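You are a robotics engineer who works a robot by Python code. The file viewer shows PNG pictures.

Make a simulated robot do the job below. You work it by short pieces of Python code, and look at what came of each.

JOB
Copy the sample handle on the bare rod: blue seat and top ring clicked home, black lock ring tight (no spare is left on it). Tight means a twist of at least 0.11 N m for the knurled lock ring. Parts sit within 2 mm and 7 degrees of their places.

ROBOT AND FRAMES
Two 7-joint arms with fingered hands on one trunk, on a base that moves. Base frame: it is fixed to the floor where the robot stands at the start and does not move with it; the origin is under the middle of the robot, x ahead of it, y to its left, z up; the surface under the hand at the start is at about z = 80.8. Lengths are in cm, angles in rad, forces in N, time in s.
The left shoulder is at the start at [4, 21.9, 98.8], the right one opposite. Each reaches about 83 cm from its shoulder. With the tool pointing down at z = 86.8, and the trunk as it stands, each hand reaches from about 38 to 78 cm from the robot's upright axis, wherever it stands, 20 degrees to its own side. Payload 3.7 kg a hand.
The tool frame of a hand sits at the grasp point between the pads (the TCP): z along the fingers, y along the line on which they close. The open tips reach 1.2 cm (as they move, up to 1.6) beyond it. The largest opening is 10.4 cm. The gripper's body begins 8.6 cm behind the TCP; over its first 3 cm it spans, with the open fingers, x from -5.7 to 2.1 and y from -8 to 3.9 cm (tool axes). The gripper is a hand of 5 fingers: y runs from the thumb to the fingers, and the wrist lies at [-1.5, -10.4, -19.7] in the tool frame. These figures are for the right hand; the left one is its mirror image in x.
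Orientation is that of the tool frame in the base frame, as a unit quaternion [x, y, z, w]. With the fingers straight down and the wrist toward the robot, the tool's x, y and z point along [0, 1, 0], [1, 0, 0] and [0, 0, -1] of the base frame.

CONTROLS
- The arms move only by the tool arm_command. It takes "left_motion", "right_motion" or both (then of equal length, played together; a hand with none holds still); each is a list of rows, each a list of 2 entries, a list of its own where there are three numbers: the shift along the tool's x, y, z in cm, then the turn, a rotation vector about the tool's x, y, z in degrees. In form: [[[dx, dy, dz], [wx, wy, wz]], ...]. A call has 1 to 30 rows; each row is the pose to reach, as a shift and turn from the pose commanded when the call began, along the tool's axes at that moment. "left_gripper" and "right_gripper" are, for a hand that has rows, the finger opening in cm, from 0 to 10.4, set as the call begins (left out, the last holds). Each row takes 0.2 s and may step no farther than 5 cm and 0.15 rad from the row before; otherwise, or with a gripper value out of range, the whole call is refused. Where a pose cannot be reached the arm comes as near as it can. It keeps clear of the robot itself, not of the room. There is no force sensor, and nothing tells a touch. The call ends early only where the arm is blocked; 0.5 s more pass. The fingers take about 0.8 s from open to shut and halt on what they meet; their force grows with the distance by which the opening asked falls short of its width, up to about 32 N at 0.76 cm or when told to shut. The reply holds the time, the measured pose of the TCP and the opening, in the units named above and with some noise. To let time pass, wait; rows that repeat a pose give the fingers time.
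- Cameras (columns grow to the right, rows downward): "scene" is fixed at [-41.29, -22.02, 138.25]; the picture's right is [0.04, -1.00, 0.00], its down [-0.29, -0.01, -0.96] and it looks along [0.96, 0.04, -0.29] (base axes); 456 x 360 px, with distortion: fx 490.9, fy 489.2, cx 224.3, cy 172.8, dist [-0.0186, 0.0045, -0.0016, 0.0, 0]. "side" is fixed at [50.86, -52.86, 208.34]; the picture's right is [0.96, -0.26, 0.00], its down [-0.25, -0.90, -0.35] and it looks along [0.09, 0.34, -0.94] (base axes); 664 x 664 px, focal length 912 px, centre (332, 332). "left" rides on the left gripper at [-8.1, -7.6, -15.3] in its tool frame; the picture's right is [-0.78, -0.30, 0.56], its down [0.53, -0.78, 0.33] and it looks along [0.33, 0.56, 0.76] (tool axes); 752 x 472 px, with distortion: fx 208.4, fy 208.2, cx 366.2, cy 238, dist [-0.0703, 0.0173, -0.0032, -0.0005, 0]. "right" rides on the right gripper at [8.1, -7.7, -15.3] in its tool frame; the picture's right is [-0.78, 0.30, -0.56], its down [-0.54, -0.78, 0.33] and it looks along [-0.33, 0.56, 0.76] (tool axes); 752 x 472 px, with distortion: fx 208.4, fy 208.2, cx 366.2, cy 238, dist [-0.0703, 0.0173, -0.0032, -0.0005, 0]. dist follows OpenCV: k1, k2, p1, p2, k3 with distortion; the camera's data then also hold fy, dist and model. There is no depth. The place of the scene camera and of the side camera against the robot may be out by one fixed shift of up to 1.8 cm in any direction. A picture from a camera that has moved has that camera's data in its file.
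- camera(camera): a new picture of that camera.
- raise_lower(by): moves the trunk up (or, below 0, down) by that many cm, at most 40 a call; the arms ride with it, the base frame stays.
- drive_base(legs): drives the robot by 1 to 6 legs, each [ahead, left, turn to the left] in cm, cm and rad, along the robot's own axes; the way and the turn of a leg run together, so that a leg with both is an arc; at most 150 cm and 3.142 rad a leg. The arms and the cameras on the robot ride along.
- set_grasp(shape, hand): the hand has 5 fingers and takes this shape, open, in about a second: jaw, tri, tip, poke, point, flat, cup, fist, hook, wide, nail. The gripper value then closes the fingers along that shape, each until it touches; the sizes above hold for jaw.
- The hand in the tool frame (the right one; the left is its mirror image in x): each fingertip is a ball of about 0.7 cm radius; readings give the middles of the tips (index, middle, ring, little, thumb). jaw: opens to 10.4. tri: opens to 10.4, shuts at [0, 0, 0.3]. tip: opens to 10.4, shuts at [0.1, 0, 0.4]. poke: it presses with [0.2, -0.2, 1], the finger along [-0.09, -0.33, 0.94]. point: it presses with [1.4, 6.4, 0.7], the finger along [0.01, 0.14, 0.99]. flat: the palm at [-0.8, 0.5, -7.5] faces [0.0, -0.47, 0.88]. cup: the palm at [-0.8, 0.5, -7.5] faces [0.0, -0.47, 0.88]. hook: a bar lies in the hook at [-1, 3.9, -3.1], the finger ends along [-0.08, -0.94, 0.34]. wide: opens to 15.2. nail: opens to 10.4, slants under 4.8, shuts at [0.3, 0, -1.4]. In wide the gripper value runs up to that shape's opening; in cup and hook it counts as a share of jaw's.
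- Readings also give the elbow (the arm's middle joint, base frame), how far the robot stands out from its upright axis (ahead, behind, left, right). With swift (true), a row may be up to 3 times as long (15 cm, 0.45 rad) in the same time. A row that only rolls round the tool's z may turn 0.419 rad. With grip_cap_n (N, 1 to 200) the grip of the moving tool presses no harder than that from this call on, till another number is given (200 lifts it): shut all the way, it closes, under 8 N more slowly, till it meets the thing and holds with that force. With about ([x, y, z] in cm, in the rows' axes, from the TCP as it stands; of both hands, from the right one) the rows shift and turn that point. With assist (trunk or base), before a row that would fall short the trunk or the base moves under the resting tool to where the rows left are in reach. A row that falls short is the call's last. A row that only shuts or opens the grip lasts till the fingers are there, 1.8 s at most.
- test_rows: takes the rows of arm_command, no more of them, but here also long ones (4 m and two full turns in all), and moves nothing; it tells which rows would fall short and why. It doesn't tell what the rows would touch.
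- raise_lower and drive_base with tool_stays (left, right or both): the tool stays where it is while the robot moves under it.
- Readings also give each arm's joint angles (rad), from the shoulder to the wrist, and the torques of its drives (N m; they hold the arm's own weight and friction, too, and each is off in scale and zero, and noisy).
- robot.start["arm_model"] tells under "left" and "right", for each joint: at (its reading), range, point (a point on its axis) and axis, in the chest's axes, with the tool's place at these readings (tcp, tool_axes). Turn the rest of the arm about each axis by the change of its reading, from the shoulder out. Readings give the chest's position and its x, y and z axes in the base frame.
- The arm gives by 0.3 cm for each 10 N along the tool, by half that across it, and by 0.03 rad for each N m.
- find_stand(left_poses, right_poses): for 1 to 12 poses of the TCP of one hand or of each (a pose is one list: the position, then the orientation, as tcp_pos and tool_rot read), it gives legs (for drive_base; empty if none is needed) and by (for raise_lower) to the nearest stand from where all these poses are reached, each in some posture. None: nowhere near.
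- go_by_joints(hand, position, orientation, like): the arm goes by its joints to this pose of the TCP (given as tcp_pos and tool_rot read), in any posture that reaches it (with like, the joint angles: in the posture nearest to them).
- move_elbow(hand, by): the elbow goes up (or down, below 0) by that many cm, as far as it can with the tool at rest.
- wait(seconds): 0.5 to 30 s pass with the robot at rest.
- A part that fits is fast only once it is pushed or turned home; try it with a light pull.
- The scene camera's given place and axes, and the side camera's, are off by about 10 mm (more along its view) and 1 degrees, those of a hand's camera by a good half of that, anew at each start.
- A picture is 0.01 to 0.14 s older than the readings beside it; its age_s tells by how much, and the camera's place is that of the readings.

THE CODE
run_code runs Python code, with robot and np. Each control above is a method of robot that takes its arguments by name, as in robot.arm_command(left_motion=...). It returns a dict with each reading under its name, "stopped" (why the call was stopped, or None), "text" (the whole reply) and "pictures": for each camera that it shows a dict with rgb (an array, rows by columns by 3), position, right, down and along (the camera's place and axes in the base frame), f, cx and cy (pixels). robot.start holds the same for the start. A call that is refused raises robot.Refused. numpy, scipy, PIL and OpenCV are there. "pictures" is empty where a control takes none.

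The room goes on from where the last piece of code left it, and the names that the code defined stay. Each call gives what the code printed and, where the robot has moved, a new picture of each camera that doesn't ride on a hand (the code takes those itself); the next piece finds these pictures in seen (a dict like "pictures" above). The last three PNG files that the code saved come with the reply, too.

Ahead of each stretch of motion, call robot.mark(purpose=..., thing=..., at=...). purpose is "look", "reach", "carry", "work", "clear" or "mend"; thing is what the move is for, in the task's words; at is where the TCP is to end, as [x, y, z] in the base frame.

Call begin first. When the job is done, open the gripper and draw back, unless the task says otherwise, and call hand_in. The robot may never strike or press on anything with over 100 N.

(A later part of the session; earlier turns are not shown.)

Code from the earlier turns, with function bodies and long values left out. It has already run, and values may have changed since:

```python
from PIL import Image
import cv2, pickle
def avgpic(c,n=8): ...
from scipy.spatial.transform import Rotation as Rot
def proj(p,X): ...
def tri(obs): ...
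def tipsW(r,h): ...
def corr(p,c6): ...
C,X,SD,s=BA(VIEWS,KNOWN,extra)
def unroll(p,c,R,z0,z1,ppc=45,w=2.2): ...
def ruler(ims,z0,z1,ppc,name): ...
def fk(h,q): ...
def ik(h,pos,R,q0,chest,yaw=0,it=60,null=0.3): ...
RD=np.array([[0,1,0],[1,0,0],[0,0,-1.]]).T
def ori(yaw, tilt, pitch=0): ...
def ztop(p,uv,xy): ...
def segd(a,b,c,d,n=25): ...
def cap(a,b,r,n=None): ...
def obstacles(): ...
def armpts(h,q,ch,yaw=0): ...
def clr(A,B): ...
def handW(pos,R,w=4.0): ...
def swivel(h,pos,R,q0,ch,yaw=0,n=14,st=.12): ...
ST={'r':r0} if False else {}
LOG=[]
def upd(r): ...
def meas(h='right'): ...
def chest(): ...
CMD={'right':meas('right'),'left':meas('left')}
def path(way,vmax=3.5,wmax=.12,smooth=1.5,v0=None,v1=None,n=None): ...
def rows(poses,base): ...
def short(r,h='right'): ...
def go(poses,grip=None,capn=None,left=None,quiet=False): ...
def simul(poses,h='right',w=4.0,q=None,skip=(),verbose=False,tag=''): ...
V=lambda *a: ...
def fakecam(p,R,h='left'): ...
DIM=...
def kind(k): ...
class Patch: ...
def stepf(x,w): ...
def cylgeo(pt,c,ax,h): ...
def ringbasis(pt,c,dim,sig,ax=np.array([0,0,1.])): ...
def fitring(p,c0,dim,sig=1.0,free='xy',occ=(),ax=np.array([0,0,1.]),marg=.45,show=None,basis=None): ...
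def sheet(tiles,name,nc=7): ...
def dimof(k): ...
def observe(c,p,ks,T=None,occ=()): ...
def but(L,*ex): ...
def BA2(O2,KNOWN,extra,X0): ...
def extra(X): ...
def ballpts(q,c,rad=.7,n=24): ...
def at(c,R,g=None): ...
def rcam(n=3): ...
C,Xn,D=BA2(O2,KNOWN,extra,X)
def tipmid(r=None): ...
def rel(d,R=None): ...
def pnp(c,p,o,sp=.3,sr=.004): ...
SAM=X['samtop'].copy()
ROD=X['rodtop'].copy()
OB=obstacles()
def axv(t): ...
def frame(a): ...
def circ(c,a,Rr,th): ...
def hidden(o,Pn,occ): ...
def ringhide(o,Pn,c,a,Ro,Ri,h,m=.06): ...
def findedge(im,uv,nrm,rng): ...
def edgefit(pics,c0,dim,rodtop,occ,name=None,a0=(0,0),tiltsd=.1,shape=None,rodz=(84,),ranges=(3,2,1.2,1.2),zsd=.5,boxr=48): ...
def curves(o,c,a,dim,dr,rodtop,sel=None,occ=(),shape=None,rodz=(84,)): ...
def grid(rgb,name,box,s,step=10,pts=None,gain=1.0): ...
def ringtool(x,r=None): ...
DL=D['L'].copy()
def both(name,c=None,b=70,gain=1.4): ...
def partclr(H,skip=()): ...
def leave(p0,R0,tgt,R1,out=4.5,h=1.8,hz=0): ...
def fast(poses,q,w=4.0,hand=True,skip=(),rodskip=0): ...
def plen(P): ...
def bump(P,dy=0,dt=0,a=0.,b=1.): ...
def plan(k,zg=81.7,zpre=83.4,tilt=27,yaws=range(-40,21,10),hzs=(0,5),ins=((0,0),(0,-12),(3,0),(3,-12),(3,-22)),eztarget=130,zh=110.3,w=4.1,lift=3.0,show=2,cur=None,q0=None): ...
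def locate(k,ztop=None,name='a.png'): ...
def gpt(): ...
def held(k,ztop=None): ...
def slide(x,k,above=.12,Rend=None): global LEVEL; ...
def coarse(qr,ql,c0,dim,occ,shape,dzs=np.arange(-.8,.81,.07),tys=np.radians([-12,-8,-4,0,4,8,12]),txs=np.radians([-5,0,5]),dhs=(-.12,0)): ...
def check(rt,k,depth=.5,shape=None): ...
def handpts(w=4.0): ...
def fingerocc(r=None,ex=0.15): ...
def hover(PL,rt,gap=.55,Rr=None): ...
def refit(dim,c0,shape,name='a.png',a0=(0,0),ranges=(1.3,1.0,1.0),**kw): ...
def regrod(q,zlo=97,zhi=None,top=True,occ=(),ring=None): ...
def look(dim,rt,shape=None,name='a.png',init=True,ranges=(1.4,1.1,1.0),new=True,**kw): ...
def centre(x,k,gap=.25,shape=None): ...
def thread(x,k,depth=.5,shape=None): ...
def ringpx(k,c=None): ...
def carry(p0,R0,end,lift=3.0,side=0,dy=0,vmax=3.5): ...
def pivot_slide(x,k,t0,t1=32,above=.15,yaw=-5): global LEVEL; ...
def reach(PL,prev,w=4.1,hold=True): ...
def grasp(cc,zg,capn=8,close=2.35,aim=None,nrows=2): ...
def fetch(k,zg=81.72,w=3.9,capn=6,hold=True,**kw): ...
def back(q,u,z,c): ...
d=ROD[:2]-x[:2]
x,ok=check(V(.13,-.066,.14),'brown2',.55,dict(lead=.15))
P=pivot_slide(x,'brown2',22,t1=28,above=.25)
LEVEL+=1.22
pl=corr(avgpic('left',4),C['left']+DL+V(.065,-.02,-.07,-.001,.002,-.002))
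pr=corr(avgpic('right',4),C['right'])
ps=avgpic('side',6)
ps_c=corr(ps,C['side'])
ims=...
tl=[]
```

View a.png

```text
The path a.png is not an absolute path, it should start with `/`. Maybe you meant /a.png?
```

```python
ruler(ims,81,110,32,'a.png')
import os; print(os.getcwd())
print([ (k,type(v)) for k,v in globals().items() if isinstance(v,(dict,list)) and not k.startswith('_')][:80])
```

```text
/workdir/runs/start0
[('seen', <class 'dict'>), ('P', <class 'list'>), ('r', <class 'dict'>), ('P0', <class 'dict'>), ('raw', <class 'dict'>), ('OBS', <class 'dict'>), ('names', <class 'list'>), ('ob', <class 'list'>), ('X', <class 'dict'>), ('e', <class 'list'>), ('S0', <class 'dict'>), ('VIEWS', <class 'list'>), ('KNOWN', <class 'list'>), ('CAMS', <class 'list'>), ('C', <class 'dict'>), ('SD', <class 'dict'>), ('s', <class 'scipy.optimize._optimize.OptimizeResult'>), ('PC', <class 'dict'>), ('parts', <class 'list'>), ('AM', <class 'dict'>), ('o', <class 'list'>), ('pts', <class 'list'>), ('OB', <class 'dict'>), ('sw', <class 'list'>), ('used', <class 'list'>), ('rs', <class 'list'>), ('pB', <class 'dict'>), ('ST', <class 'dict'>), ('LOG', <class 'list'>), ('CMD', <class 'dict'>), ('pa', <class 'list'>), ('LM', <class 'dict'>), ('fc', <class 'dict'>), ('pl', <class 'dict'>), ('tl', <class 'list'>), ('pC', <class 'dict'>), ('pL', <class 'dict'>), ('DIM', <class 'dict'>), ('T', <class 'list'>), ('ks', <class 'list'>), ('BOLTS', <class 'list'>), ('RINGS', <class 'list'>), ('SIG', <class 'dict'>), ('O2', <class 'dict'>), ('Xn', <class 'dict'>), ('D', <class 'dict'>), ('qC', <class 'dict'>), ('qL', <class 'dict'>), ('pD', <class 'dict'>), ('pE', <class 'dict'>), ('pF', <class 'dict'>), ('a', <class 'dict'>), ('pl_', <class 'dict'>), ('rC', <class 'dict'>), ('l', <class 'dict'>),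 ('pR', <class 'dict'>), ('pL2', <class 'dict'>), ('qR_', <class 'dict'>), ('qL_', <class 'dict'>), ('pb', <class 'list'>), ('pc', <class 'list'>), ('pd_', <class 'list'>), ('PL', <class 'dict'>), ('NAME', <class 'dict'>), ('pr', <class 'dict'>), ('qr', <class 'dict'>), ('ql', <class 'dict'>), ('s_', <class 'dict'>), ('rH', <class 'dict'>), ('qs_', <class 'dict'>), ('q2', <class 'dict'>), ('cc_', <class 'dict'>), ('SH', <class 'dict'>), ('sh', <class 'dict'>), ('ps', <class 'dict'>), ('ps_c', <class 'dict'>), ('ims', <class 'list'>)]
at 173 s; pictures: a.png
```

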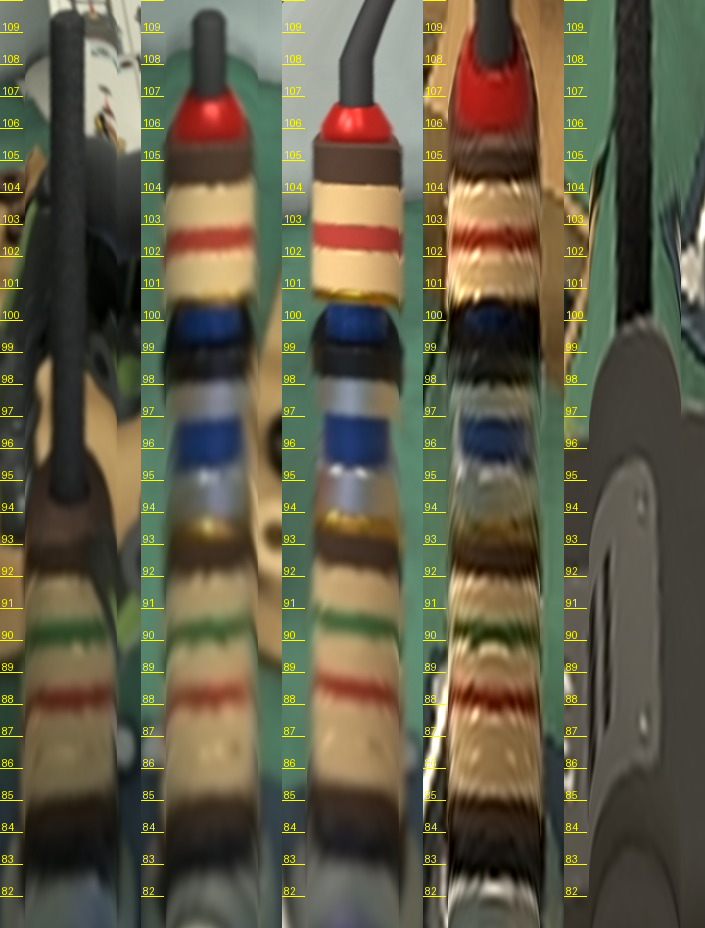

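```python
LEVEL=93.1
for i,l in enumerate(LOG):
    if 'right_fingertips' not in l: continue
    T=tipsW(l,'right')
    if T[[0,4],2].min()<82.3:
        t=np.array(l['right_fingertips']); R_=Rot.from_quat(l['right_tool_rot']).as_matrix()
        print(i,'t %.1f'%l.get('time',0) if 'time' in l else '',np.round(T[[0,4]].mean(0)[:2],1),'z',np.round(T[[0,4],2],2),'gap %.2f'%np.linalg.norm(t[0]-t[4]),'tz',t[0,2],'tilt %.0f'%np.degrees(np.arcsin(R_[2,0])),'tq',l['right_joint torques'][0],'w',l['right_gripper_width'])
```

```text
3  [70.1 -0. ] z [81.58 81.74] gap 5.62 tz 0.4 tilt 27 tq 14.21 w 4.33
4  [70.  0.] z [81.71 81.71] gap 4.30 tz 0.3 tilt 27 tq 14.42 w 2.82
11  [72.7 -3.2] z [81.68 81.87] gap 5.57 tz 0.42 tilt 27 tq 14.77 w 3.93
12  [72.6 -3.1] z [81.62 81.73] gap 4.01 tz 0.54 tilt 27 tq 15.07 w 2.12
17  [ 64.  -10.3] z [81.67 81.89] gap 5.16 tz 0.46 tilt 27 tq 11.85 w 3.71
18  [ 64.  -10.3] z [81.61 81.73] gap 4.11 tz 0.48 tilt 27 tq 11.88 w 2.37
23  [ 73.6 -10.9] z [81.56 81.73] gap 5.35 tz 0.49 tilt 27 tq 14.81 w 3.63
24  [ 73.6 -10.9] z [81.73 81.82] gap 4.00 tz 0.36 tilt 27 tq 14.75 w 2.46
29  [69.1 -8.6] z [81.65 81.77] gap 5.27 tz 0.4 tilt 27 tq 11.9 w 3.73
30  [69.3 -8.6] z [81.7 81.8] gap 4.14 tz 0.51 tilt 27 tq 9.9 w 2.1
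32  [69.1 -8.5] z [82.11 82.32] gap 2.84 tz 0.48 tilt 27 tq 13.09 w 1.62
33  [69.  -8.6] z [82.14 82.25] gap 5.52 tz 0.38 tilt 27 tq 14.7 w 4.12
34  [68.8 -8.4] z [81.68 81.79] gap 5.11 tz 0.45 tilt 27 tq 13.49 w 3.71
35  [69.1 -8.6] z [81.67 81.77] gap 3.95 tz 0.46 tilt 27 tq 12.9 w 2.09
37  [68.9 -8.3] z [82.33 82.21] gap 2.90 tz 0.26 tilt 27 tq 13.55 w 1.82
41  [68.8 -8.2] z [81.59 81.6 ] gap 5.59 tz -1.41 tilt 27 tq 13.38 w 4.0
42  [68.9 -8.2] z [81.55 81.65] gap 5.57 tz -1.4 tilt 27 tq 12.12 w 4.02
43  [68.8 -7.9] z [81.57 81.71] gap 4.04 tz -1.39 tilt 27 tq 13.07 w 2.64
50  [ 63.6 -17.8] z [81.51 81.61] gap 5.43 tz 0.4 tilt 27 tq 10.11 w 3.94
51  [ 63.7 -17.8] z [81.48 81.69] gap 3.94 tz 0.44 tilt 27 tq 11.14 w 2.74
59  [76.7 -6.5] z [81.63 81.79] gap 5.20 tz 0.4 tilt 27 tq 15.71 w 3.93
60  [76.6 -6.4] z [81.8  81.71] gap 3.98 tz 0.2 tilt 27 tq 16.04 w 2.7
65  [80.4 -1.1] z [81.6  81.73] gap 5.25 tz 0.37 tilt 27 tq 15.45 w 3.89
66  [80.4 -1.1] z [81.62 81.67] gap 4.57 tz 0.38 tilt 27 tq 15.37 w 3.08
68  [80.5 -1.2] z [81.68 81.76] gap 3.70 tz 0.43 tilt 27 tq 14.73 w 2.21
72  [80.5 -1.2] z [81.56 81.64] gap 5.37 tz -1.36 tilt 10 tq 14.98 w 3.99
73  [80.4 -1. ] z [81.43 81.6 ] gap 3.91 tz -1.41 tilt 10 tq 15.93 w 2.41
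81  [ 82.8 -16.8] z [81.76 81.89] gap 5.42 tz 0.44 tilt 27 tq 15.95 w 3.66
82  [ 82.9 -16.8] z [81.7  81.86] gap 3.86 tz 0.45 tilt 27 tq 16.41 w 2.47
87  [ 69.8 -15.8] z [81.61 81.75] gap 5.51 tz 0.41 tilt 22 tq 12.22 w 3.91
88  [ 69.8 -15.6] z [81.63 81.75] gap 3.87 tz 0.4 tilt 22 tq 12.93 w 2.65
at 173 s; pictures: none, as the robot has not moved
```

```python
for k in ('gold2','gold1'):
  for tilt in (27,20,15,10):
    print('tilt',tilt); PL=plan(k,zg=81.68,w=3.9,tilt=tilt,yaws=range(-50,31,10),show=2)
```

```text
tilt 27
gold2 cost 234.3 yaw 20 hz 5 side 0 dy -12 {'arm': 8.7, 'rod': 3.1, 'hand': 0.2, 'part': 0.37, 'mg': 0.03, 'q6': 0.28, 'er': 2.6, 'ez': 109.5} {'arm': 9.5, 'rod': 2.9, 'hand': 0.6, 'part': 1.04, 'mg': 0.03, 'q6': 0.5, 'er': 1.5, 'ez': 132.3}
gold2 cost 235.1 yaw 20 hz 5 side 0 dy 0 {'arm': 8.7, 'rod': 3.1, 'hand': 0.2, 'part': 0.37, 'mg': 0.03, 'q6': 0.28, 'er': 2.6, 'ez': 109.5} {'arm': 9.5, 'rod': 2.9, 'hand': 0.6, 'part': 1.04, 'mg': 0.03, 'q6': 0.51, 'er': 1.5, 'ez': 133.0}
tilt 20
gold2 cost 156.9 yaw 20 hz 5 side 3 dy 0 {'arm': 8.7, 'rod': 3.1, 'hand': 0.7, 'part': 0.41, 'mg': 0.12, 'q6': 0.32, 'er': 0.0, 'ez': 114.1} {'arm': 10.2, 'rod': 4.7, 'hand': 1.1, 'part': 1.01, 'mg': 0.13, 'q6': 0.36, 'er': 0.0, 'ez': 140.8}
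gold2 cost 157.8 yaw 20 hz 5 side 0 dy 0 {'arm': 8.7, 'rod': 3.1, 'hand': 0.7, 'part': 0.41, 'mg': 0.12, 'q6': 0.32, 'er': 0.0, 'ez': 114.1} {'arm': 10.2, 'rod': 4.1, 'hand': 1.2, 'part': 1.04, 'mg': 0.13, 'q6': 0.36, 'er': 0.0, 'ez': 141.1}
tilt 15
gold2 cost 117.2 yaw 10 hz 5 side 3 dy -22 {'arm': 8.7, 'rod': 3.1, 'hand': 0.9, 'part': 0.33, 'mg': 0.18, 'q6': 0.32, 'er': 0.0, 'ez': 117.6} {'arm': 10.9, 'rod': 4.4, 'hand': 0.8, 'part': 0.95, 'mg': 0.18, 'q6': 0.33, 'er': 0.0, 'ez': 136.1}
gold2 cost 119.4 yaw 10 hz 5 side 0 dy -12 {'arm': 8.7, 'rod': 3.1, 'hand': 0.9, 'part': 0.33, 'mg': 0.18, 'q6': 0.32, 'er': 0.0, 'ez': 117.6} {'arm': 10.9, 'rod': 3.9, 'hand': 0.8, 'part': 0.98, 'mg': 0.18, 'q6': 0.33, 'er': 0.0, 'ez': 136.6}
tilt 10
gold2 cost 97.4 yaw 10 hz 5 side 0 dy -12 {'arm': 8.7, 'rod': 3.1, 'hand': 1.0, 'part': 0.33, 'mg': 0.19, 'q6': 0.42, 'er': 0.0, 'ez': 117.8} {'arm': 10.8, 'rod': 3.9, 'hand': 1.1, 'part': 0.98, 'mg': 0.2, 'q6': 0.43, 'er': 0.0, 'ez': 136.8}
gold2 cost 98.1 yaw 10 hz 5 side 3 dy -22 {'arm': 8.7, 'rod': 3.1, 'hand': 1.0, 'part': 0.33, 'mg': 0.19, 'q6': 0.42, 'er': 0.0, 'ez': 117.8} {'arm': 10.7, 'rod': 4.4, 'hand': 1.0, 'part': 0.95, 'mg': 0.2, 'q6': 0.43, 'er': 0.0, 'ez': 136.3}
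tilt 27
gold1 cost 114.7 yaw -50 hz 5 side 3 dy 0 {'arm': 2.3, 'rod': 1.9, 'hand': 8.4, 'part': 0.07, 'mg': 0.19, 'q6': 1.06, 'er': 0.0, 'ez': 110.3} {'arm': 1.8, 'rod': 2.9, 'hand': 9.3, 'part': 0.36, 'mg': 0.37, 'q6': 1.08, 'er': 0.0, 'ez': 128.5}
gold1 cost 173.9 yaw -50 hz 5 side 3 dy -12 {'arm': 2.3, 'rod': 1.9, 'hand': 8.4, 'part': 0.07, 'mg': 0.19, 'q6': 1.06, 'er': 0.0, 'ez': 110.3} {'arm': 0.5, 'rod': 2.3, 'hand': 9.2, 'part': 0.36, 'mg': 0.37, 'q6': 1.08, 'er': 0.0, 'ez': 127.7}
tilt 20
gold1 cost 206.5 yaw -50 hz 5 side 3 dy 0 {'arm': 1.8, 'rod': 1.7, 'hand': 7.5, 'part': -0.26, 'mg': 0.19, 'q6': 1.06, 'er': 0.0, 'ez': 110.4} {'arm': 2.3, 'rod': 2.9, 'hand': 8.9, 'part': 0.08, 'mg': 0.33, 'q6': 1.12, 'er': 0.0, 'ez': 129.9}
gold1 cost 217.1 yaw -50 hz 5 side 3 dy -22 {'arm': 1.8, 'rod': 1.7, 'hand': 7.5, 'part': -0.26, 'mg': 0.19, 'q6': 1.06, 'er': 0.0, 'ez': 110.4} {'arm': 2.0, 'rod': 2.9, 'hand': 8.2, 'part': 0.08, 'mg': 0.33, 'q6': 1.12, 'er': 0.0, 'ez': 128.7}
tilt 15
gold1 cost 287.4 yaw -20 hz 5 side 3 dy -22 {'arm': 4.3, 'rod': 1.9, 'hand': 8.2, 'part': -0.48, 'mg': 0.19, 'q6': 0.78, 'er': 0.0, 'ez': 112.0} {'arm': 4.0, 'rod': 3.1, 'hand': 8.2, 'part': -0.19, 'mg': 0.45, 'q6': 0.79, 'er': 0.0, 'ez': 132.5}
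gold1 cost 287.9 yaw -20 hz 5 side 3 dy -12 {'arm': 4.3, 'rod': 1.9, 'hand': 8.2, 'part': -0.48, 'mg': 0.19, 'q6': 0.78, 'er': 0.0, 'ez': 112.0} {'arm': 4.7, 'rod': 3.1, 'hand': 8.2, 'part': -0.19, 'mg': 0.45, 'q6': 0.79, 'er': 0.0, 'ez': 133.0}
tilt 10
gold1 cost 241.9 yaw -20 hz 5 side 0 dy -12 {'arm': 4.5, 'rod': 1.5, 'hand': 7.2, 'part': -0.25, 'mg': 0.19, 'q6': 0.85, 'er': 0.0, 'ez': 111.8} {'arm': 3.7, 'rod': 2.7, 'hand': 6.0, 'part': -0.24, 'mg': 0.4, 'q6': 0.86, 'er': 0.0, 'ez': 133.3}
gold1 cost 243.0 yaw -20 hz 5 side 3 dy -22 {'arm': 4.5, 'rod': 1.5, 'hand': 7.2, 'part': -0.25, 'mg': 0.19, 'q6': 0.85, 'er': 0.0, 'ez': 111.8} {'arm': 4.2, 'rod': 3.1, 'hand': 7.8, 'part': -0.24, 'mg': 0.4, 'q6': 0.87, 'er': 0.0, 'ez': 133.2}
at 173 s; pictures: none, as the robot has not moved
```

```python
k='gold2'
for tilt in (10,5,0):
    for yaw in range(-40,41,10):
        p,R=at(V(*X[k][:2],81.68),ori(yaw,tilt)); H=handW(p,R,3.6)
        print(tilt,yaw,'rotor %.2f'%clr(H,OB['rotor']),'part %.2f'%partclr(H,(k,)),end=' | ')
    print()
qs=ps_c
u=proj(qs,V(73,-22,81.5))[0].astype(int); b=70
grid(ps['rgb'],'a.png',(u[0]-b,u[1]-b,u[0]+b,u[1]+b),900/(2*b),step=20,gain=1.2,pts=proj(qs,OB['rotor'][:,:3]))
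Image.fromarray(np.clip(pr['rgb']*1.2,0,255).astype(np.uint8)).resize((1504,944),Image.LANCZOS).save('c.png')
```

```text
10 -40 rotor 0.11 part -0.00 | 10 -30 rotor -0.22 part 0.00 | 10 -20 rotor -0.56 part 0.16 | 10 -10 rotor -0.44 part 0.45 | 10 0 rotor 0.13 part 0.52 | 10 10 rotor 0.63 part 0.48 | 10 20 rotor 1.24 part 0.57 | 10 30 rotor 1.23 part 0.78 | 10 40 rotor 0.99 part 1.10 | 
5 -40 rotor 0.53 part -0.00 | 5 -30 rotor 0.11 part 0.00 | 5 -20 rotor 0.16 part 0.16 | 5 -10 rotor 0.30 part 0.45 | 5 0 rotor 0.66 part 0.50 | 5 10 rotor 0.92 part 0.48 | 5 20 rotor 1.44 part 0.57 | 5 30 rotor 1.52 part 0.78 | 5 40 rotor 1.25 part 1.10 | 
0 -40 rotor 0.67 part -0.00 | 0 -30 rotor 0.38 part 0.00 | 0 -20 rotor 0.51 part 0.16 | 0 -10 rotor 0.88 part 0.44 | 0 0 rotor 1.06 part 0.47 | 0 10 rotor 1.25 part 0.48 | 0 20 rotor 1.67 part 0.57 | 0 30 rotor 1.80 part 0.78 | 0 40 rotor 1.45 part 1.10 |
at 173 s; pictures: a.png, c.png
```

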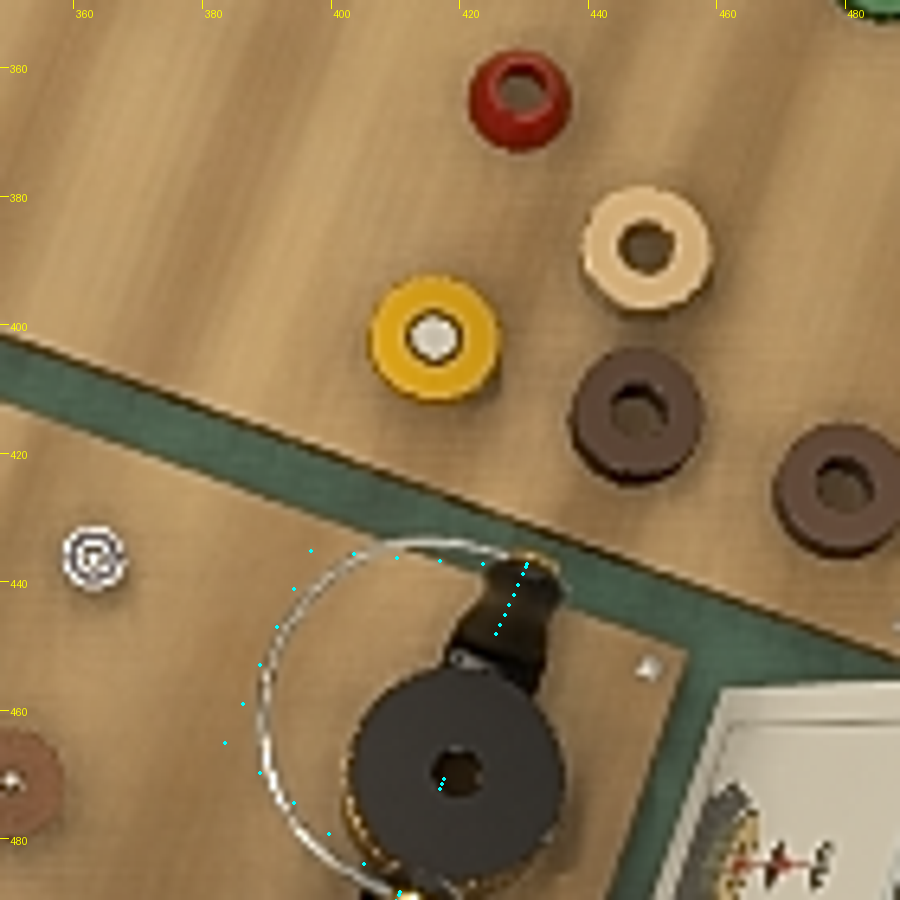

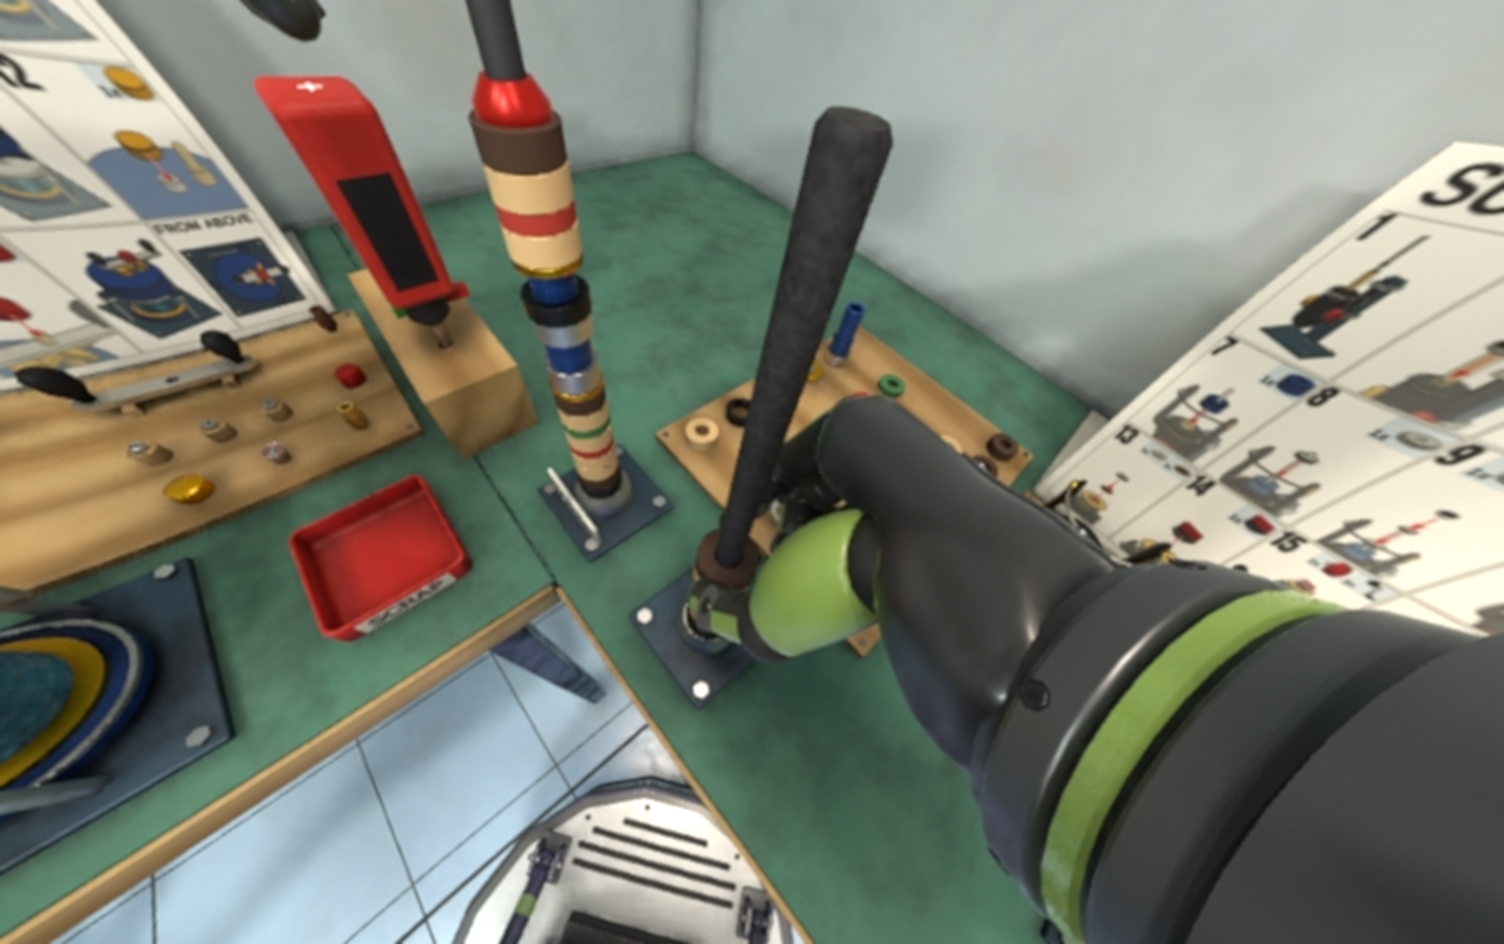

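```python
for tilt in (5,2,0):
    print('tilt',tilt); PL=plan('gold2',zg=81.68,w=3.6,tilt=tilt,yaws=range(-10,26,5),show=3,eztarget=133)
```

```text
tilt 5
gold2 cost 53.5 yaw 15 hz 5 side 3 dy -22 {'arm': 8.7, 'rod': 3.1, 'hand': 1.6, 'part': 0.51, 'mg': 0.19, 'q6': 0.43, 'er': 0.0, 'ez': 118.4} {'arm': 10.7, 'rod': 4.5, 'hand': 1.6, 'part': 0.97, 'mg': 0.18, 'q6': 0.44, 'er': 0.0, 'ez': 137.2}
gold2 cost 54.0 yaw 15 hz 5 side 0 dy -12 {'arm': 8.7, 'rod': 3.1, 'hand': 1.6, 'part': 0.51, 'mg': 0.19, 'q6': 0.43, 'er': 0.0, 'ez': 118.4} {'arm': 10.8, 'rod': 4.0, 'hand': 1.6, 'part': 1.0, 'mg': 0.19, 'q6': 0.44, 'er': 0.0, 'ez': 137.6}
gold2 cost 56.7 yaw 15 hz 5 side 3 dy -12 {'arm': 8.7, 'rod': 3.1, 'hand': 1.6, 'part': 0.51, 'mg': 0.19, 'q6': 0.43, 'er': 0.0, 'ez': 118.4} {'arm': 10.7, 'rod': 4.6, 'hand': 1.6, 'part': 0.97, 'mg': 0.18, 'q6': 0.44, 'er': 0.0, 'ez': 138.0}
tilt 2
gold2 cost 51.1 yaw 15 hz 5 side 0 dy -12 {'arm': 8.7, 'rod': 3.1, 'hand': 1.7, 'part': 0.51, 'mg': 0.19, 'q6': 0.49, 'er': 0.0, 'ez': 118.6} {'arm': 10.7, 'rod': 3.9, 'hand': 1.7, 'part': 1.0, 'mg': 0.19, 'q6': 0.49, 'er': 0.0, 'ez': 137.6}
gold2 cost 51.1 yaw 15 hz 5 side 3 dy -22 {'arm': 8.7, 'rod': 3.1, 'hand': 1.7, 'part': 0.51, 'mg': 0.19, 'q6': 0.49, 'er': 0.0, 'ez': 118.6} {'arm': 10.7, 'rod': 4.5, 'hand': 1.7, 'part': 0.97, 'mg': 0.19, 'q6': 0.49, 'er': 0.0, 'ez': 137.3}
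gold2 cost 53.2 yaw 15 hz 5 side 3 dy -12 {'arm': 8.7, 'rod': 3.1, 'hand': 1.7, 'part': 0.51, 'mg': 0.19, 'q6': 0.49, 'er': 0.0, 'ez': 118.6} {'arm': 10.7, 'rod': 4.6, 'hand': 1.7, 'part': 0.97, 'mg': 0.19, 'q6': 0.49, 'er': 0.0, 'ez': 137.9}
tilt 0
gold2 cost 50.0 yaw 10 hz 5 side 0 dy -12 {'arm': 8.7, 'rod': 3.1, 'hand': 1.6, 'part': 0.48, 'mg': 0.19, 'q6': 0.6, 'er': 0.0, 'ez': 118.6} {'arm': 10.4, 'rod': 3.1, 'hand': 1.6, 'part': 0.98, 'mg': 0.22, 'q6': 0.6, 'er': 0.0, 'ez': 137.1}
gold2 cost 50.1 yaw 10 hz 5 side 3 dy -22 {'arm': 8.7, 'rod': 3.1, 'hand': 1.6, 'part': 0.48, 'mg': 0.19, 'q6': 0.6, 'er': 0.0, 'ez': 118.6} {'arm': 10.5, 'rod': 4.4, 'hand': 1.6, 'part': 0.95, 'mg': 0.21, 'q6': 0.6, 'er': 0.0, 'ez': 136.8}
gold2 cost 50.7 yaw 15 hz 5 side 0 dy -12 {'arm': 8.7, 'rod': 3.1, 'hand': 1.8, 'part': 0.51, 'mg': 0.19, 'q6': 0.52, 'er': 0.0, 'ez': 118.8} {'arm': 10.6, 'rod': 3.4, 'hand': 1.9, 'part': 1.0, 'mg': 0.19, 'q6': 0.53, 'er': 0.0, 'ez': 137.6}
at 173 s; pictures: none, as the robot has not moved
```

```python
PITCH=0
def ori(yaw,tilt,pitch=None):
    pitch=PITCH if pitch is None else pitch
    return Rot.from_euler('z',yaw,degrees=True).as_matrix()@Rot.from_euler('y',-pitch,degrees=True).as_matrix()@RD@Rot.from_euler('y',tilt,degrees=True).as_matrix()
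PITCH=1.6
PL=plan('gold2',zg=81.68,zpre=83.2,w=3.7,tilt=2,yaws=[15],hzs=(5,),ins=((0,-12),(3,-22)),eztarget=133)
print('rotor clearance on the way',min(clr(handW(p,R,3.7),OB['rotor']) for p,R in PL['pb']))
r=reach(PL,None,3.7,True)
pG=avgpic('right',5); q=corr(pG,C['right']); u=proj(q,X['gold2'])[0].astype(int); b=60
grid(pG['rgb'],'a.png',(u[0]-b,u[1]-b,u[0]+b,u[1]+b),900/(2*b),step=20,gain=1.2)
print(tipsW(ST['r'],'right')[[0,4]])
```

```text
gold2 cost 52.8 yaw 15 hz 5 side 3 dy -22 {'arm': 8.7, 'rod': 3.1, 'hand': 1.6, 'part': 0.46, 'mg': 0.19, 'q6': 0.49, 'er': 0.0, 'ez': 118.4} {'arm': 10.7, 'rod': 4.5, 'hand': 1.6, 'part': 0.99, 'mg': 0.19, 'q6': 0.49, 'er': 0.0, 'ez': 137.2}
gold2 cost 53.3 yaw 15 hz 5 side 0 dy -12 {'arm': 8.7, 'rod': 3.1, 'hand': 1.6, 'part': 0.46, 'mg': 0.19, 'q6': 0.49, 'er': 0.0, 'ez': 118.4} {'arm': 10.7, 'rod': 3.7, 'hand': 1.6, 'part': 1.03, 'mg': 0.19, 'q6': 0.49, 'er': 0.0, 'ez': 137.6}
rotor clearance on the way 1.2855050520462754
t 176.6 stop None tcp [ 73.22 -19.25  83.71] err [-0.146  0.075  0.17 ] rot [0.12 0.29 0.18] w 3.68 elbow [45.65, -43.82, 117.08] chest z 112.53
   q [1.784, 0.688, -2.192, 1.691, -2.124, 0.604, -1.998] tq [15.33, -1.13, 5.64, 0.0, -0.43, -0.38, 0.04] tips [0.06, 2.61, 0.41] [-0.02, -2.77, 0.32]
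[[ 75.728 -18.491  83.364]
 [ 70.557 -19.981  83.324]]
at 177 s; pictures: scene, side, a.png
```

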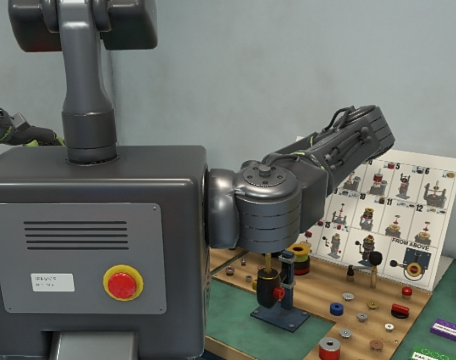

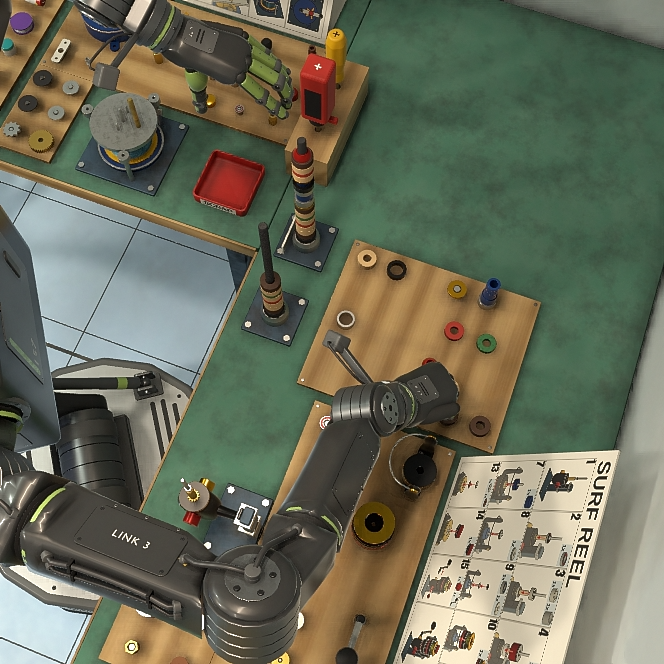

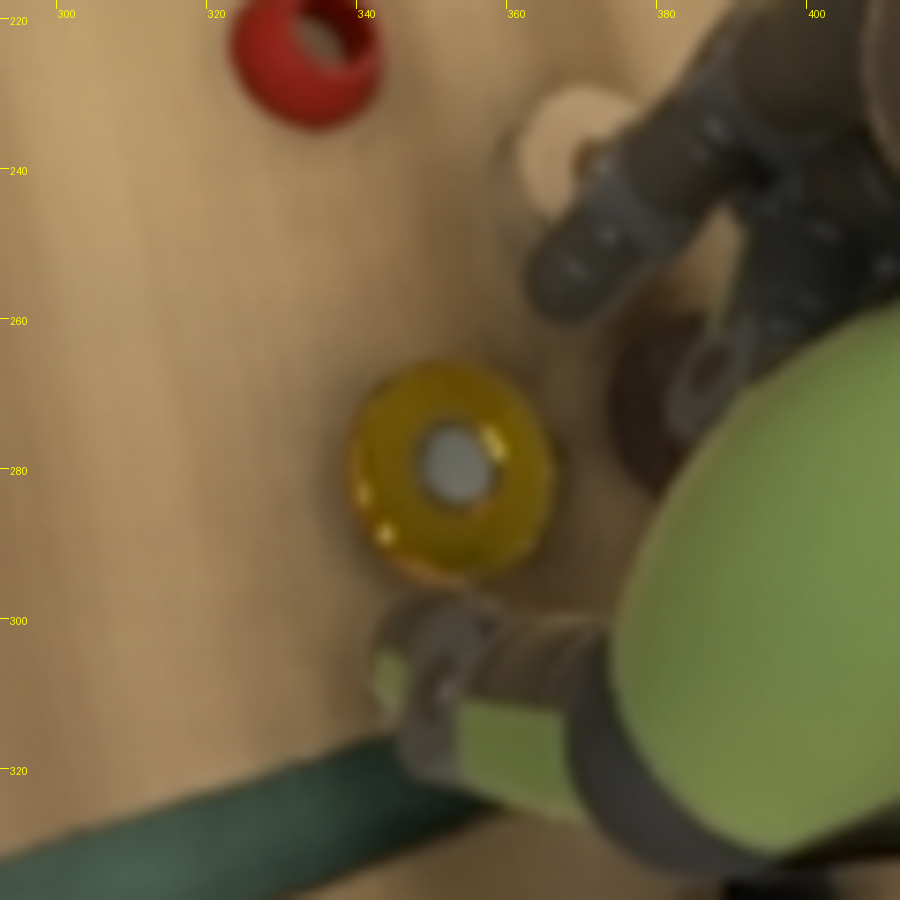

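```python
def tri_ring(k,pics,dim=None,z0=None,occ=()):
    dim=dim or DIM[kind(k)]; c=V(*X[k][:2],z0 or X[k][2])
    for it in range(2):
        obs=[]; ds=[]
        for p_,oc in pics:
            cc,d,sg,rms=fitring(p_,c,dim,.7,'xy',occ=oc,marg=.35); obs.append((p_,proj(p_,cc)[0])); ds.append(round(rms,1))
        c,e=tri(obs)
    return c,e,ds
pl=corr(avgpic('left',5),C['left']+DL+V(.065,-.02,-.07,-.001,.002,-.002))
for k in ('gold2','gold1','red1','green2','silver','lock','corkA'):
    dm=(1.4,.6,.3) if 'gold' in k else None
    print(k,tri_ring(k,[(q,fingerocc()),(ps_c,())],dm))
T=[]; print(fitring(q,V(*X['gold2'][:2],81.7),(1.4,.6,.3),.7,'xyd',occ=fingerocc(),show=T)); print(fitring(ps_c,V(*X['gold2'][:2],81.7),(1.4,.6,.3),.7,'xyd',show=T)); print(fitring(ps_c,V(*X['gold1'][:2],81.7),(1.4,.6,.3),.7,'xyd',show=T));print(fitring(ps_c,X['red1'],DIM['red'],.7,'xyd',show=T))
Image.fromarray(np.concatenate(T,1)).save('a.png')
u=proj(pl,X['gold2'])[0].astype(int); b=25
grid(pl['rgb'] if 0 else avgpic('left',6)['rgb'],'b.png',(u[0]-b,u[1]-b,u[0]+b,u[1]+b),800/(2*b),step=10,gain=1.4);
```

```text
gold2 (array([ 73.297, -19.339,  81.922]), [array([ 0.1, -0.5]), array([-0.2,  0.3])], [np.float64(7.3), np.float64(24.5)])
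gold1 (array([84.367, -3.782, 81.972]), [array([-0., -0.]), array([0., 0.])], [np.float64(10.5), np.float64(15.9)])
red1 (array([82.066, -9.945, 81.368]), [array([-0.1, -0.1]), array([0. , 0.1])], [np.float64(5.1), np.float64(10.4)])
green2 (array([ 86.115, -13.041,  81.407]), [array([-0. , -0.1]), array([0. , 0.1])], [np.float64(4.8), np.float64(12.3)])
silver (array([66.849, -4.175, 81.723]), [array([-0.,  0.]), array([0., 0.])], [np.float64(6.7), np.float64(18.7)])
lock (array([76.538,  1.787, 81.615]), [array([-0.1, -0. ]), array([0., 0.])], [np.float64(7.2), np.float64(12.2)])
corkA (array([72.591,  4.576, 81.844]), [array([-0.3, -0.1]), array([0.1, 0. ])], [np.float64(7.7), np.float64(16.6)])
(array([ 73.37 , -19.416,  81.7  ]), array([1.434, 0.525, 0.39 ]), 0.7, np.float64(6.9595755710699985))
(array([ 73.326, -19.281,  81.7  ]), array([ 1.462,  0.554, -0.006]), 0.7, np.float64(17.62931434699589))
(array([84.42 , -3.753, 81.7  ]), array([1.481, 0.538, 0.008]), 0.7, np.float64(13.113659253099787))
(array([82.042, -9.967, 81.367]), array([1.484, 0.598, 0.307]), 0.7, np.float64(9.773926288857416))
at 177 s; pictures: a.png, b.png
```

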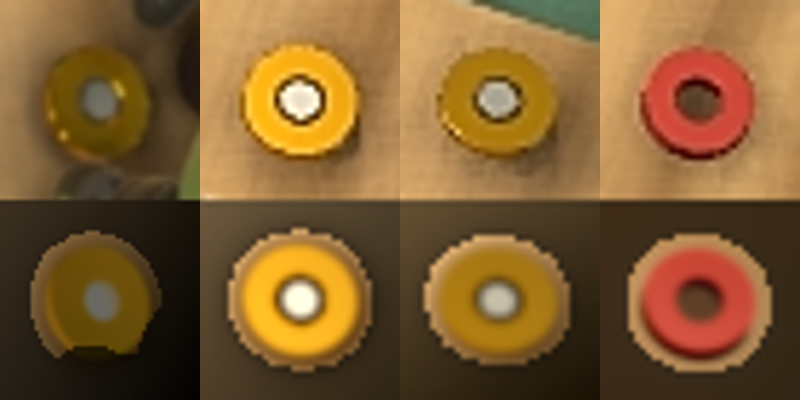

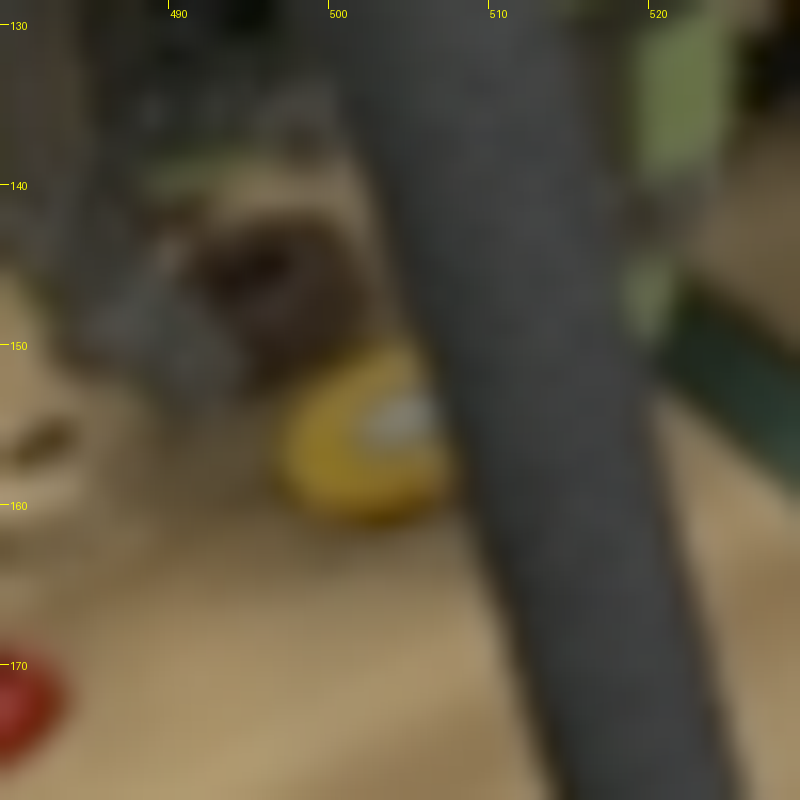

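```python
for k in ('gold1','red1','green2','lock','corkF'):
    dm=(1.45,.55,.3) if 'gold' in k else None
    print(k,tri_ring(k,[(pl,()),(ps_c,())],dm))
# silhouette centre of the gold by colour
def goldc(p_,c,b=22):
    u=proj(p_,c)[0]; x0,y0=int(u[0])-b,int(u[1])-b; im=np.asarray(p_['rgb'],float)[y0:y0+2*b,x0:x0+2*b]
    im=cv2.resize(im,None,fx=8,fy=8,interpolation=cv2.INTER_CUBIC); s=1-im[...,2]/np.maximum(im[...,0],1); 
    m=((s>.72)&(im[...,1]>.55*im[...,0])).astype(np.uint8); cs,_=cv2.findContours(m,cv2.RETR_EXTERNAL,cv2.CHAIN_APPROX_NONE)
    cs=[cv2.convexHull(c_) for c_ in cs if cv2.contourArea(c_)>300]; cn=min(cs,key=lambda c_:np.linalg.norm(c_[:,0].mean(0)-8*b)); M=cv2.moments(cn)
    cv2.drawContours(im,[cn],-1,(0,255,255),1); T.append(cv2.resize(np.clip(im*1.3,0,255).astype(np.uint8),(300,300)))
    return V(x0+(M['m10']/M['m00']+.5)/8-.5,y0+(M['m01']/M['m00']+.5)/8-.5)
T=[]
print(tri([(p_,goldc(p_,V(*X['gold2'][:2],81.8))) for p_ in (q,ps_c)]))
print(tri([(p_,goldc(p_,V(*X['gold1'][:2],81.8),16)) for p_ in (q,ps_c,pl)]))
Image.fromarray(np.concatenate(T,1)).save('a.png')
```

```text
gold1 (array([84.492, -3.618, 81.574]), [array([ 0., -0.]), array([ 0., -0.])], [np.float64(3.8), np.float64(15.2)])
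red1 (array([82.125, -9.879, 81.347]), [array([ 0.2, -0. ]), array([ 0.2, -0.3])], [np.float64(3.4), np.float64(10.4)])
green2 (array([ 86.208, -12.949,  81.268]), [array([ 0.2, -0. ]), array([ 0.2, -0.3])], [np.float64(2.8), np.float64(12.3)])
lock (array([76.597,  1.867, 81.556]), [array([ 0.3, -0. ]), array([ 0.2, -0.4])], [np.float64(4.5), np.float64(12.2)])
corkF (array([ 78.595, -18.461,  81.78 ]), [array([ 0.3, -0. ]), array([ 0.3, -0.3])], [np.float64(8.0), np.float64(16.6)])
(array([ 73.311, -19.38 ,  81.608]), [array([ 0.1, -0.6]), array([-0.2,  0.3])])
(array([84.561, -3.695, 81.276]), [array([-0.4, -0. ]), array([ 0.3, -0.2]), array([ 0.1, -0.1])])
at 177 s; pictures: a.png
```

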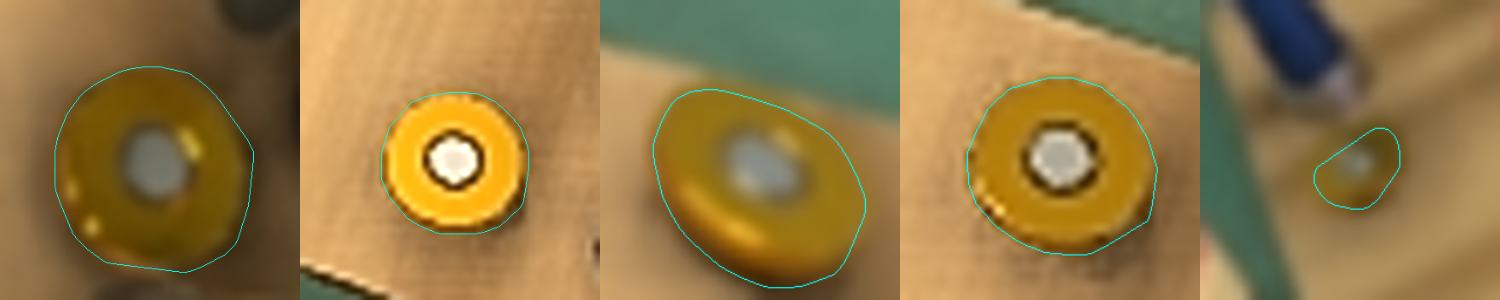

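```python
def overlay(p_,cs,c,b,sz=460,gain=1.4):
    u=proj(p_,c)[0]; u0=np.round(u).astype(int); x0,y0=u0-b; im=np.asarray(p_['rgb'],float)[y0:y0+2*b,x0:x0+2*b]; s=sz/(2*b)
    im=np.clip(cv2.resize(im,(sz,sz),interpolation=cv2.INTER_LANCZOS4)*gain,0,255).astype(np.uint8)
    th=np.linspace(0,2*np.pi,41)
    for cc,Rr,col in cs:
        A=proj(p_,cc+Rr*np.c_[np.cos(th),np.sin(th),0*th]); A=(A-[x0,y0]+.5)*s
        for a in A: cv2.circle(im,(int(a[0]),int(a[1])),1,col,-1)
    return im
def onray(p_,c,z):
    o=p_['position']; return o+(c-o)*(z-o[2])/(c[2]-o[2])
rows_=[]
for z in (81.6,81.9):
    c1=onray(ps_c,V(84.42,-3.753,81.7),z); c2=onray(ps_c,V(73.326,-19.281,81.7),z)
    cs=lambda c:[(c,1.45,(0,255,255)),(c,.55,(255,0,255)),(c-[0,0,.3],1.45,(255,255,255))]
    rows_.append(np.concatenate([overlay(q,cs(c1),V(84.42,-3.753,81.7),14),overlay(q,cs(c2),V(73.326,-19.281,81.7),19),overlay(pl,cs(c1),V(84.42,-3.753,81.7),10)],1))
Image.fromarray(np.concatenate(rows_,0)).save('a.png')
```

```text
at 177 s; pictures: a.png
```

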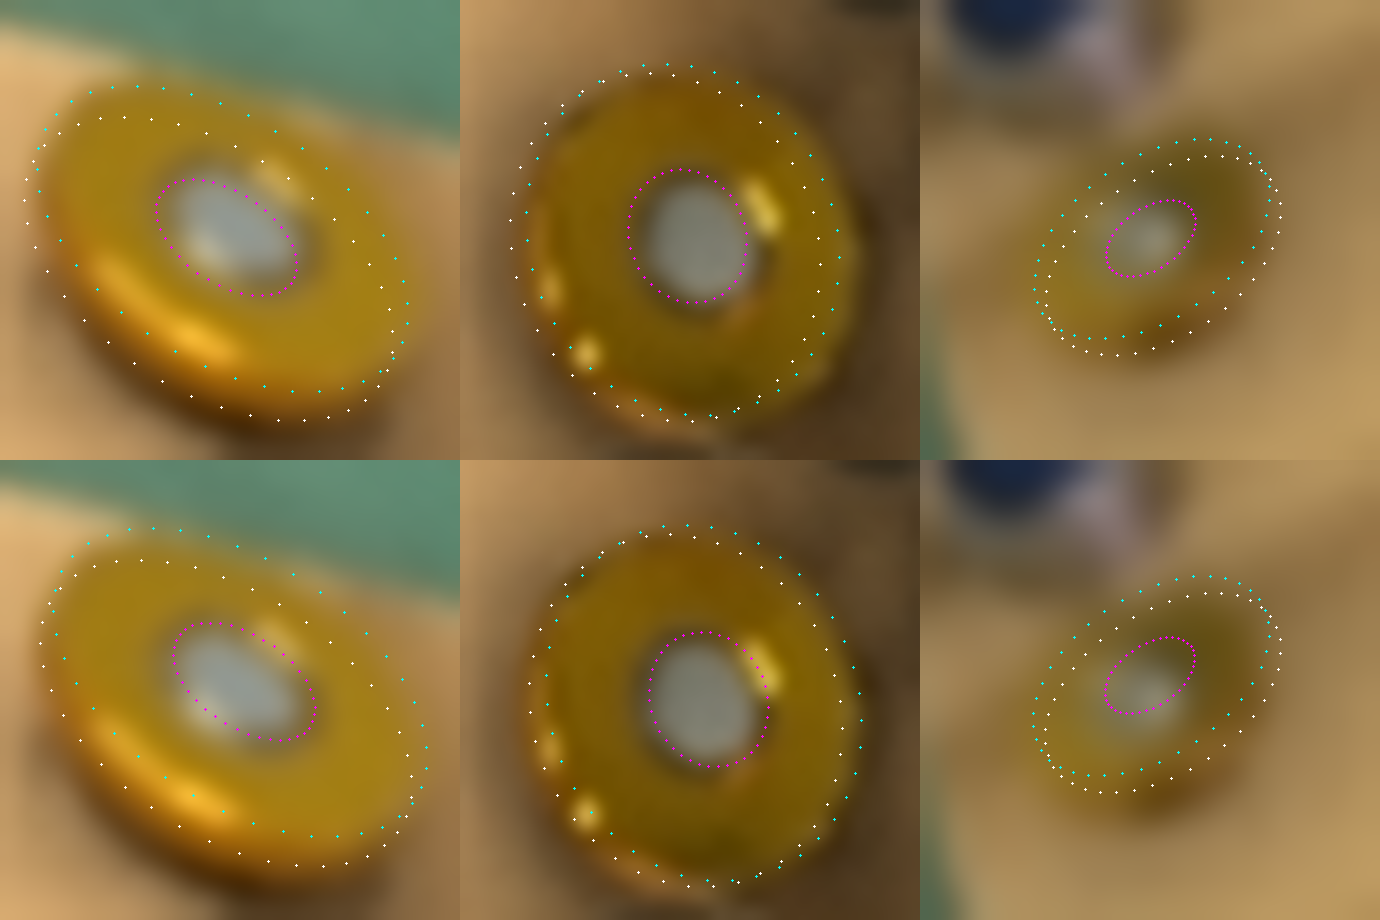

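```python
DIM['gold']=(1.45,.58,.38)
cc=fitring(q,V(*X['gold2'][:2],81.75),DIM['gold'],.7,'xy',occ=fingerocc())[0]; print(cc,cc[:2]-tipmid()[:2])
r=grasp(cc,81.62,capn=5,close=2.35,nrows=3)
print(tipsW(r,'right')[[0,4]]); rt=held('gold2',81.75); both('a.png',b=35)
```

```text
[ 73.355 -19.411  81.75 ] [ 0.213 -0.175]
grasp z 81.74 -> 81.72 (cmd tcp 81.79) tq 13.43 13.54 w 2.25 tip gap 3.90 [-0.03  1.78  0.36] [-0.03 -2.12  0.3 ]
[[ 75.111 -19.16   81.741]
 [ 71.345 -20.178  81.709]]
held in tool [0.432 0.085 0.329]
at 179 s; pictures: scene, side, a.png
```

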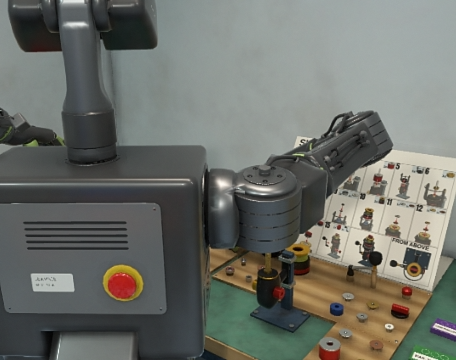

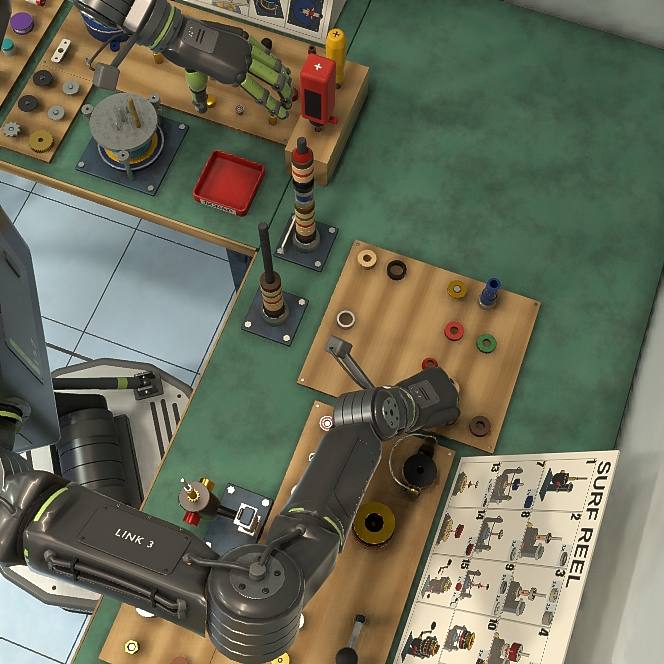

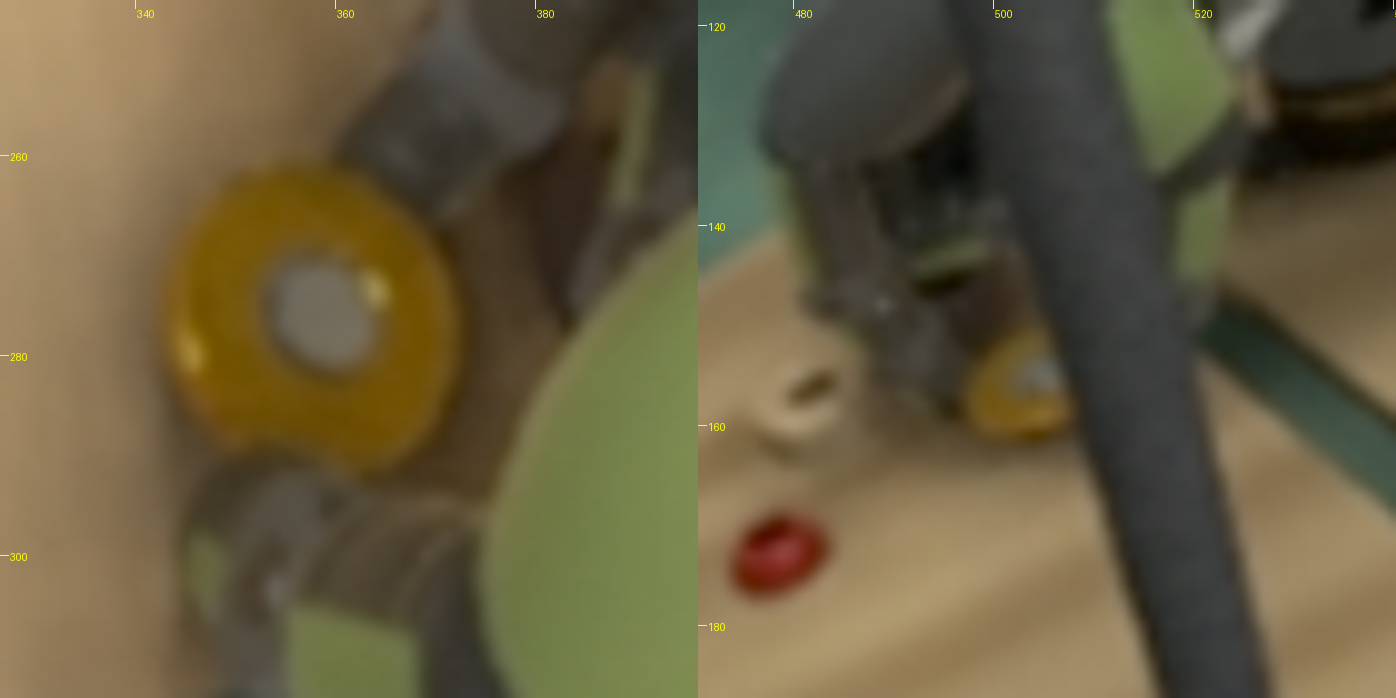

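```python
robot.mark(purpose='mend',thing='gold ring',at=np.round(CMD['right'][0]+.42*CMD['right'][1][:,0],1).tolist())
ex=CMD['right'][1][:,0]*[1,1,0]
go([CMD['right'],rel(ex*.25),rel(ex*.42)],grip=3.2,quiet=True)
rt=held('gold2',81.85); print(tipsW(ST['r'],'right')[[0,4]],ST['r']['right_joint torques'][0]); both('a.png',b=35)
```

```text
held in tool [0.113 0.052 0.276]
[[ 75.547 -18.593  81.806]
 [ 70.784 -19.982  81.775]] 13.12
at 181 s; pictures: scene, side, a.png
```

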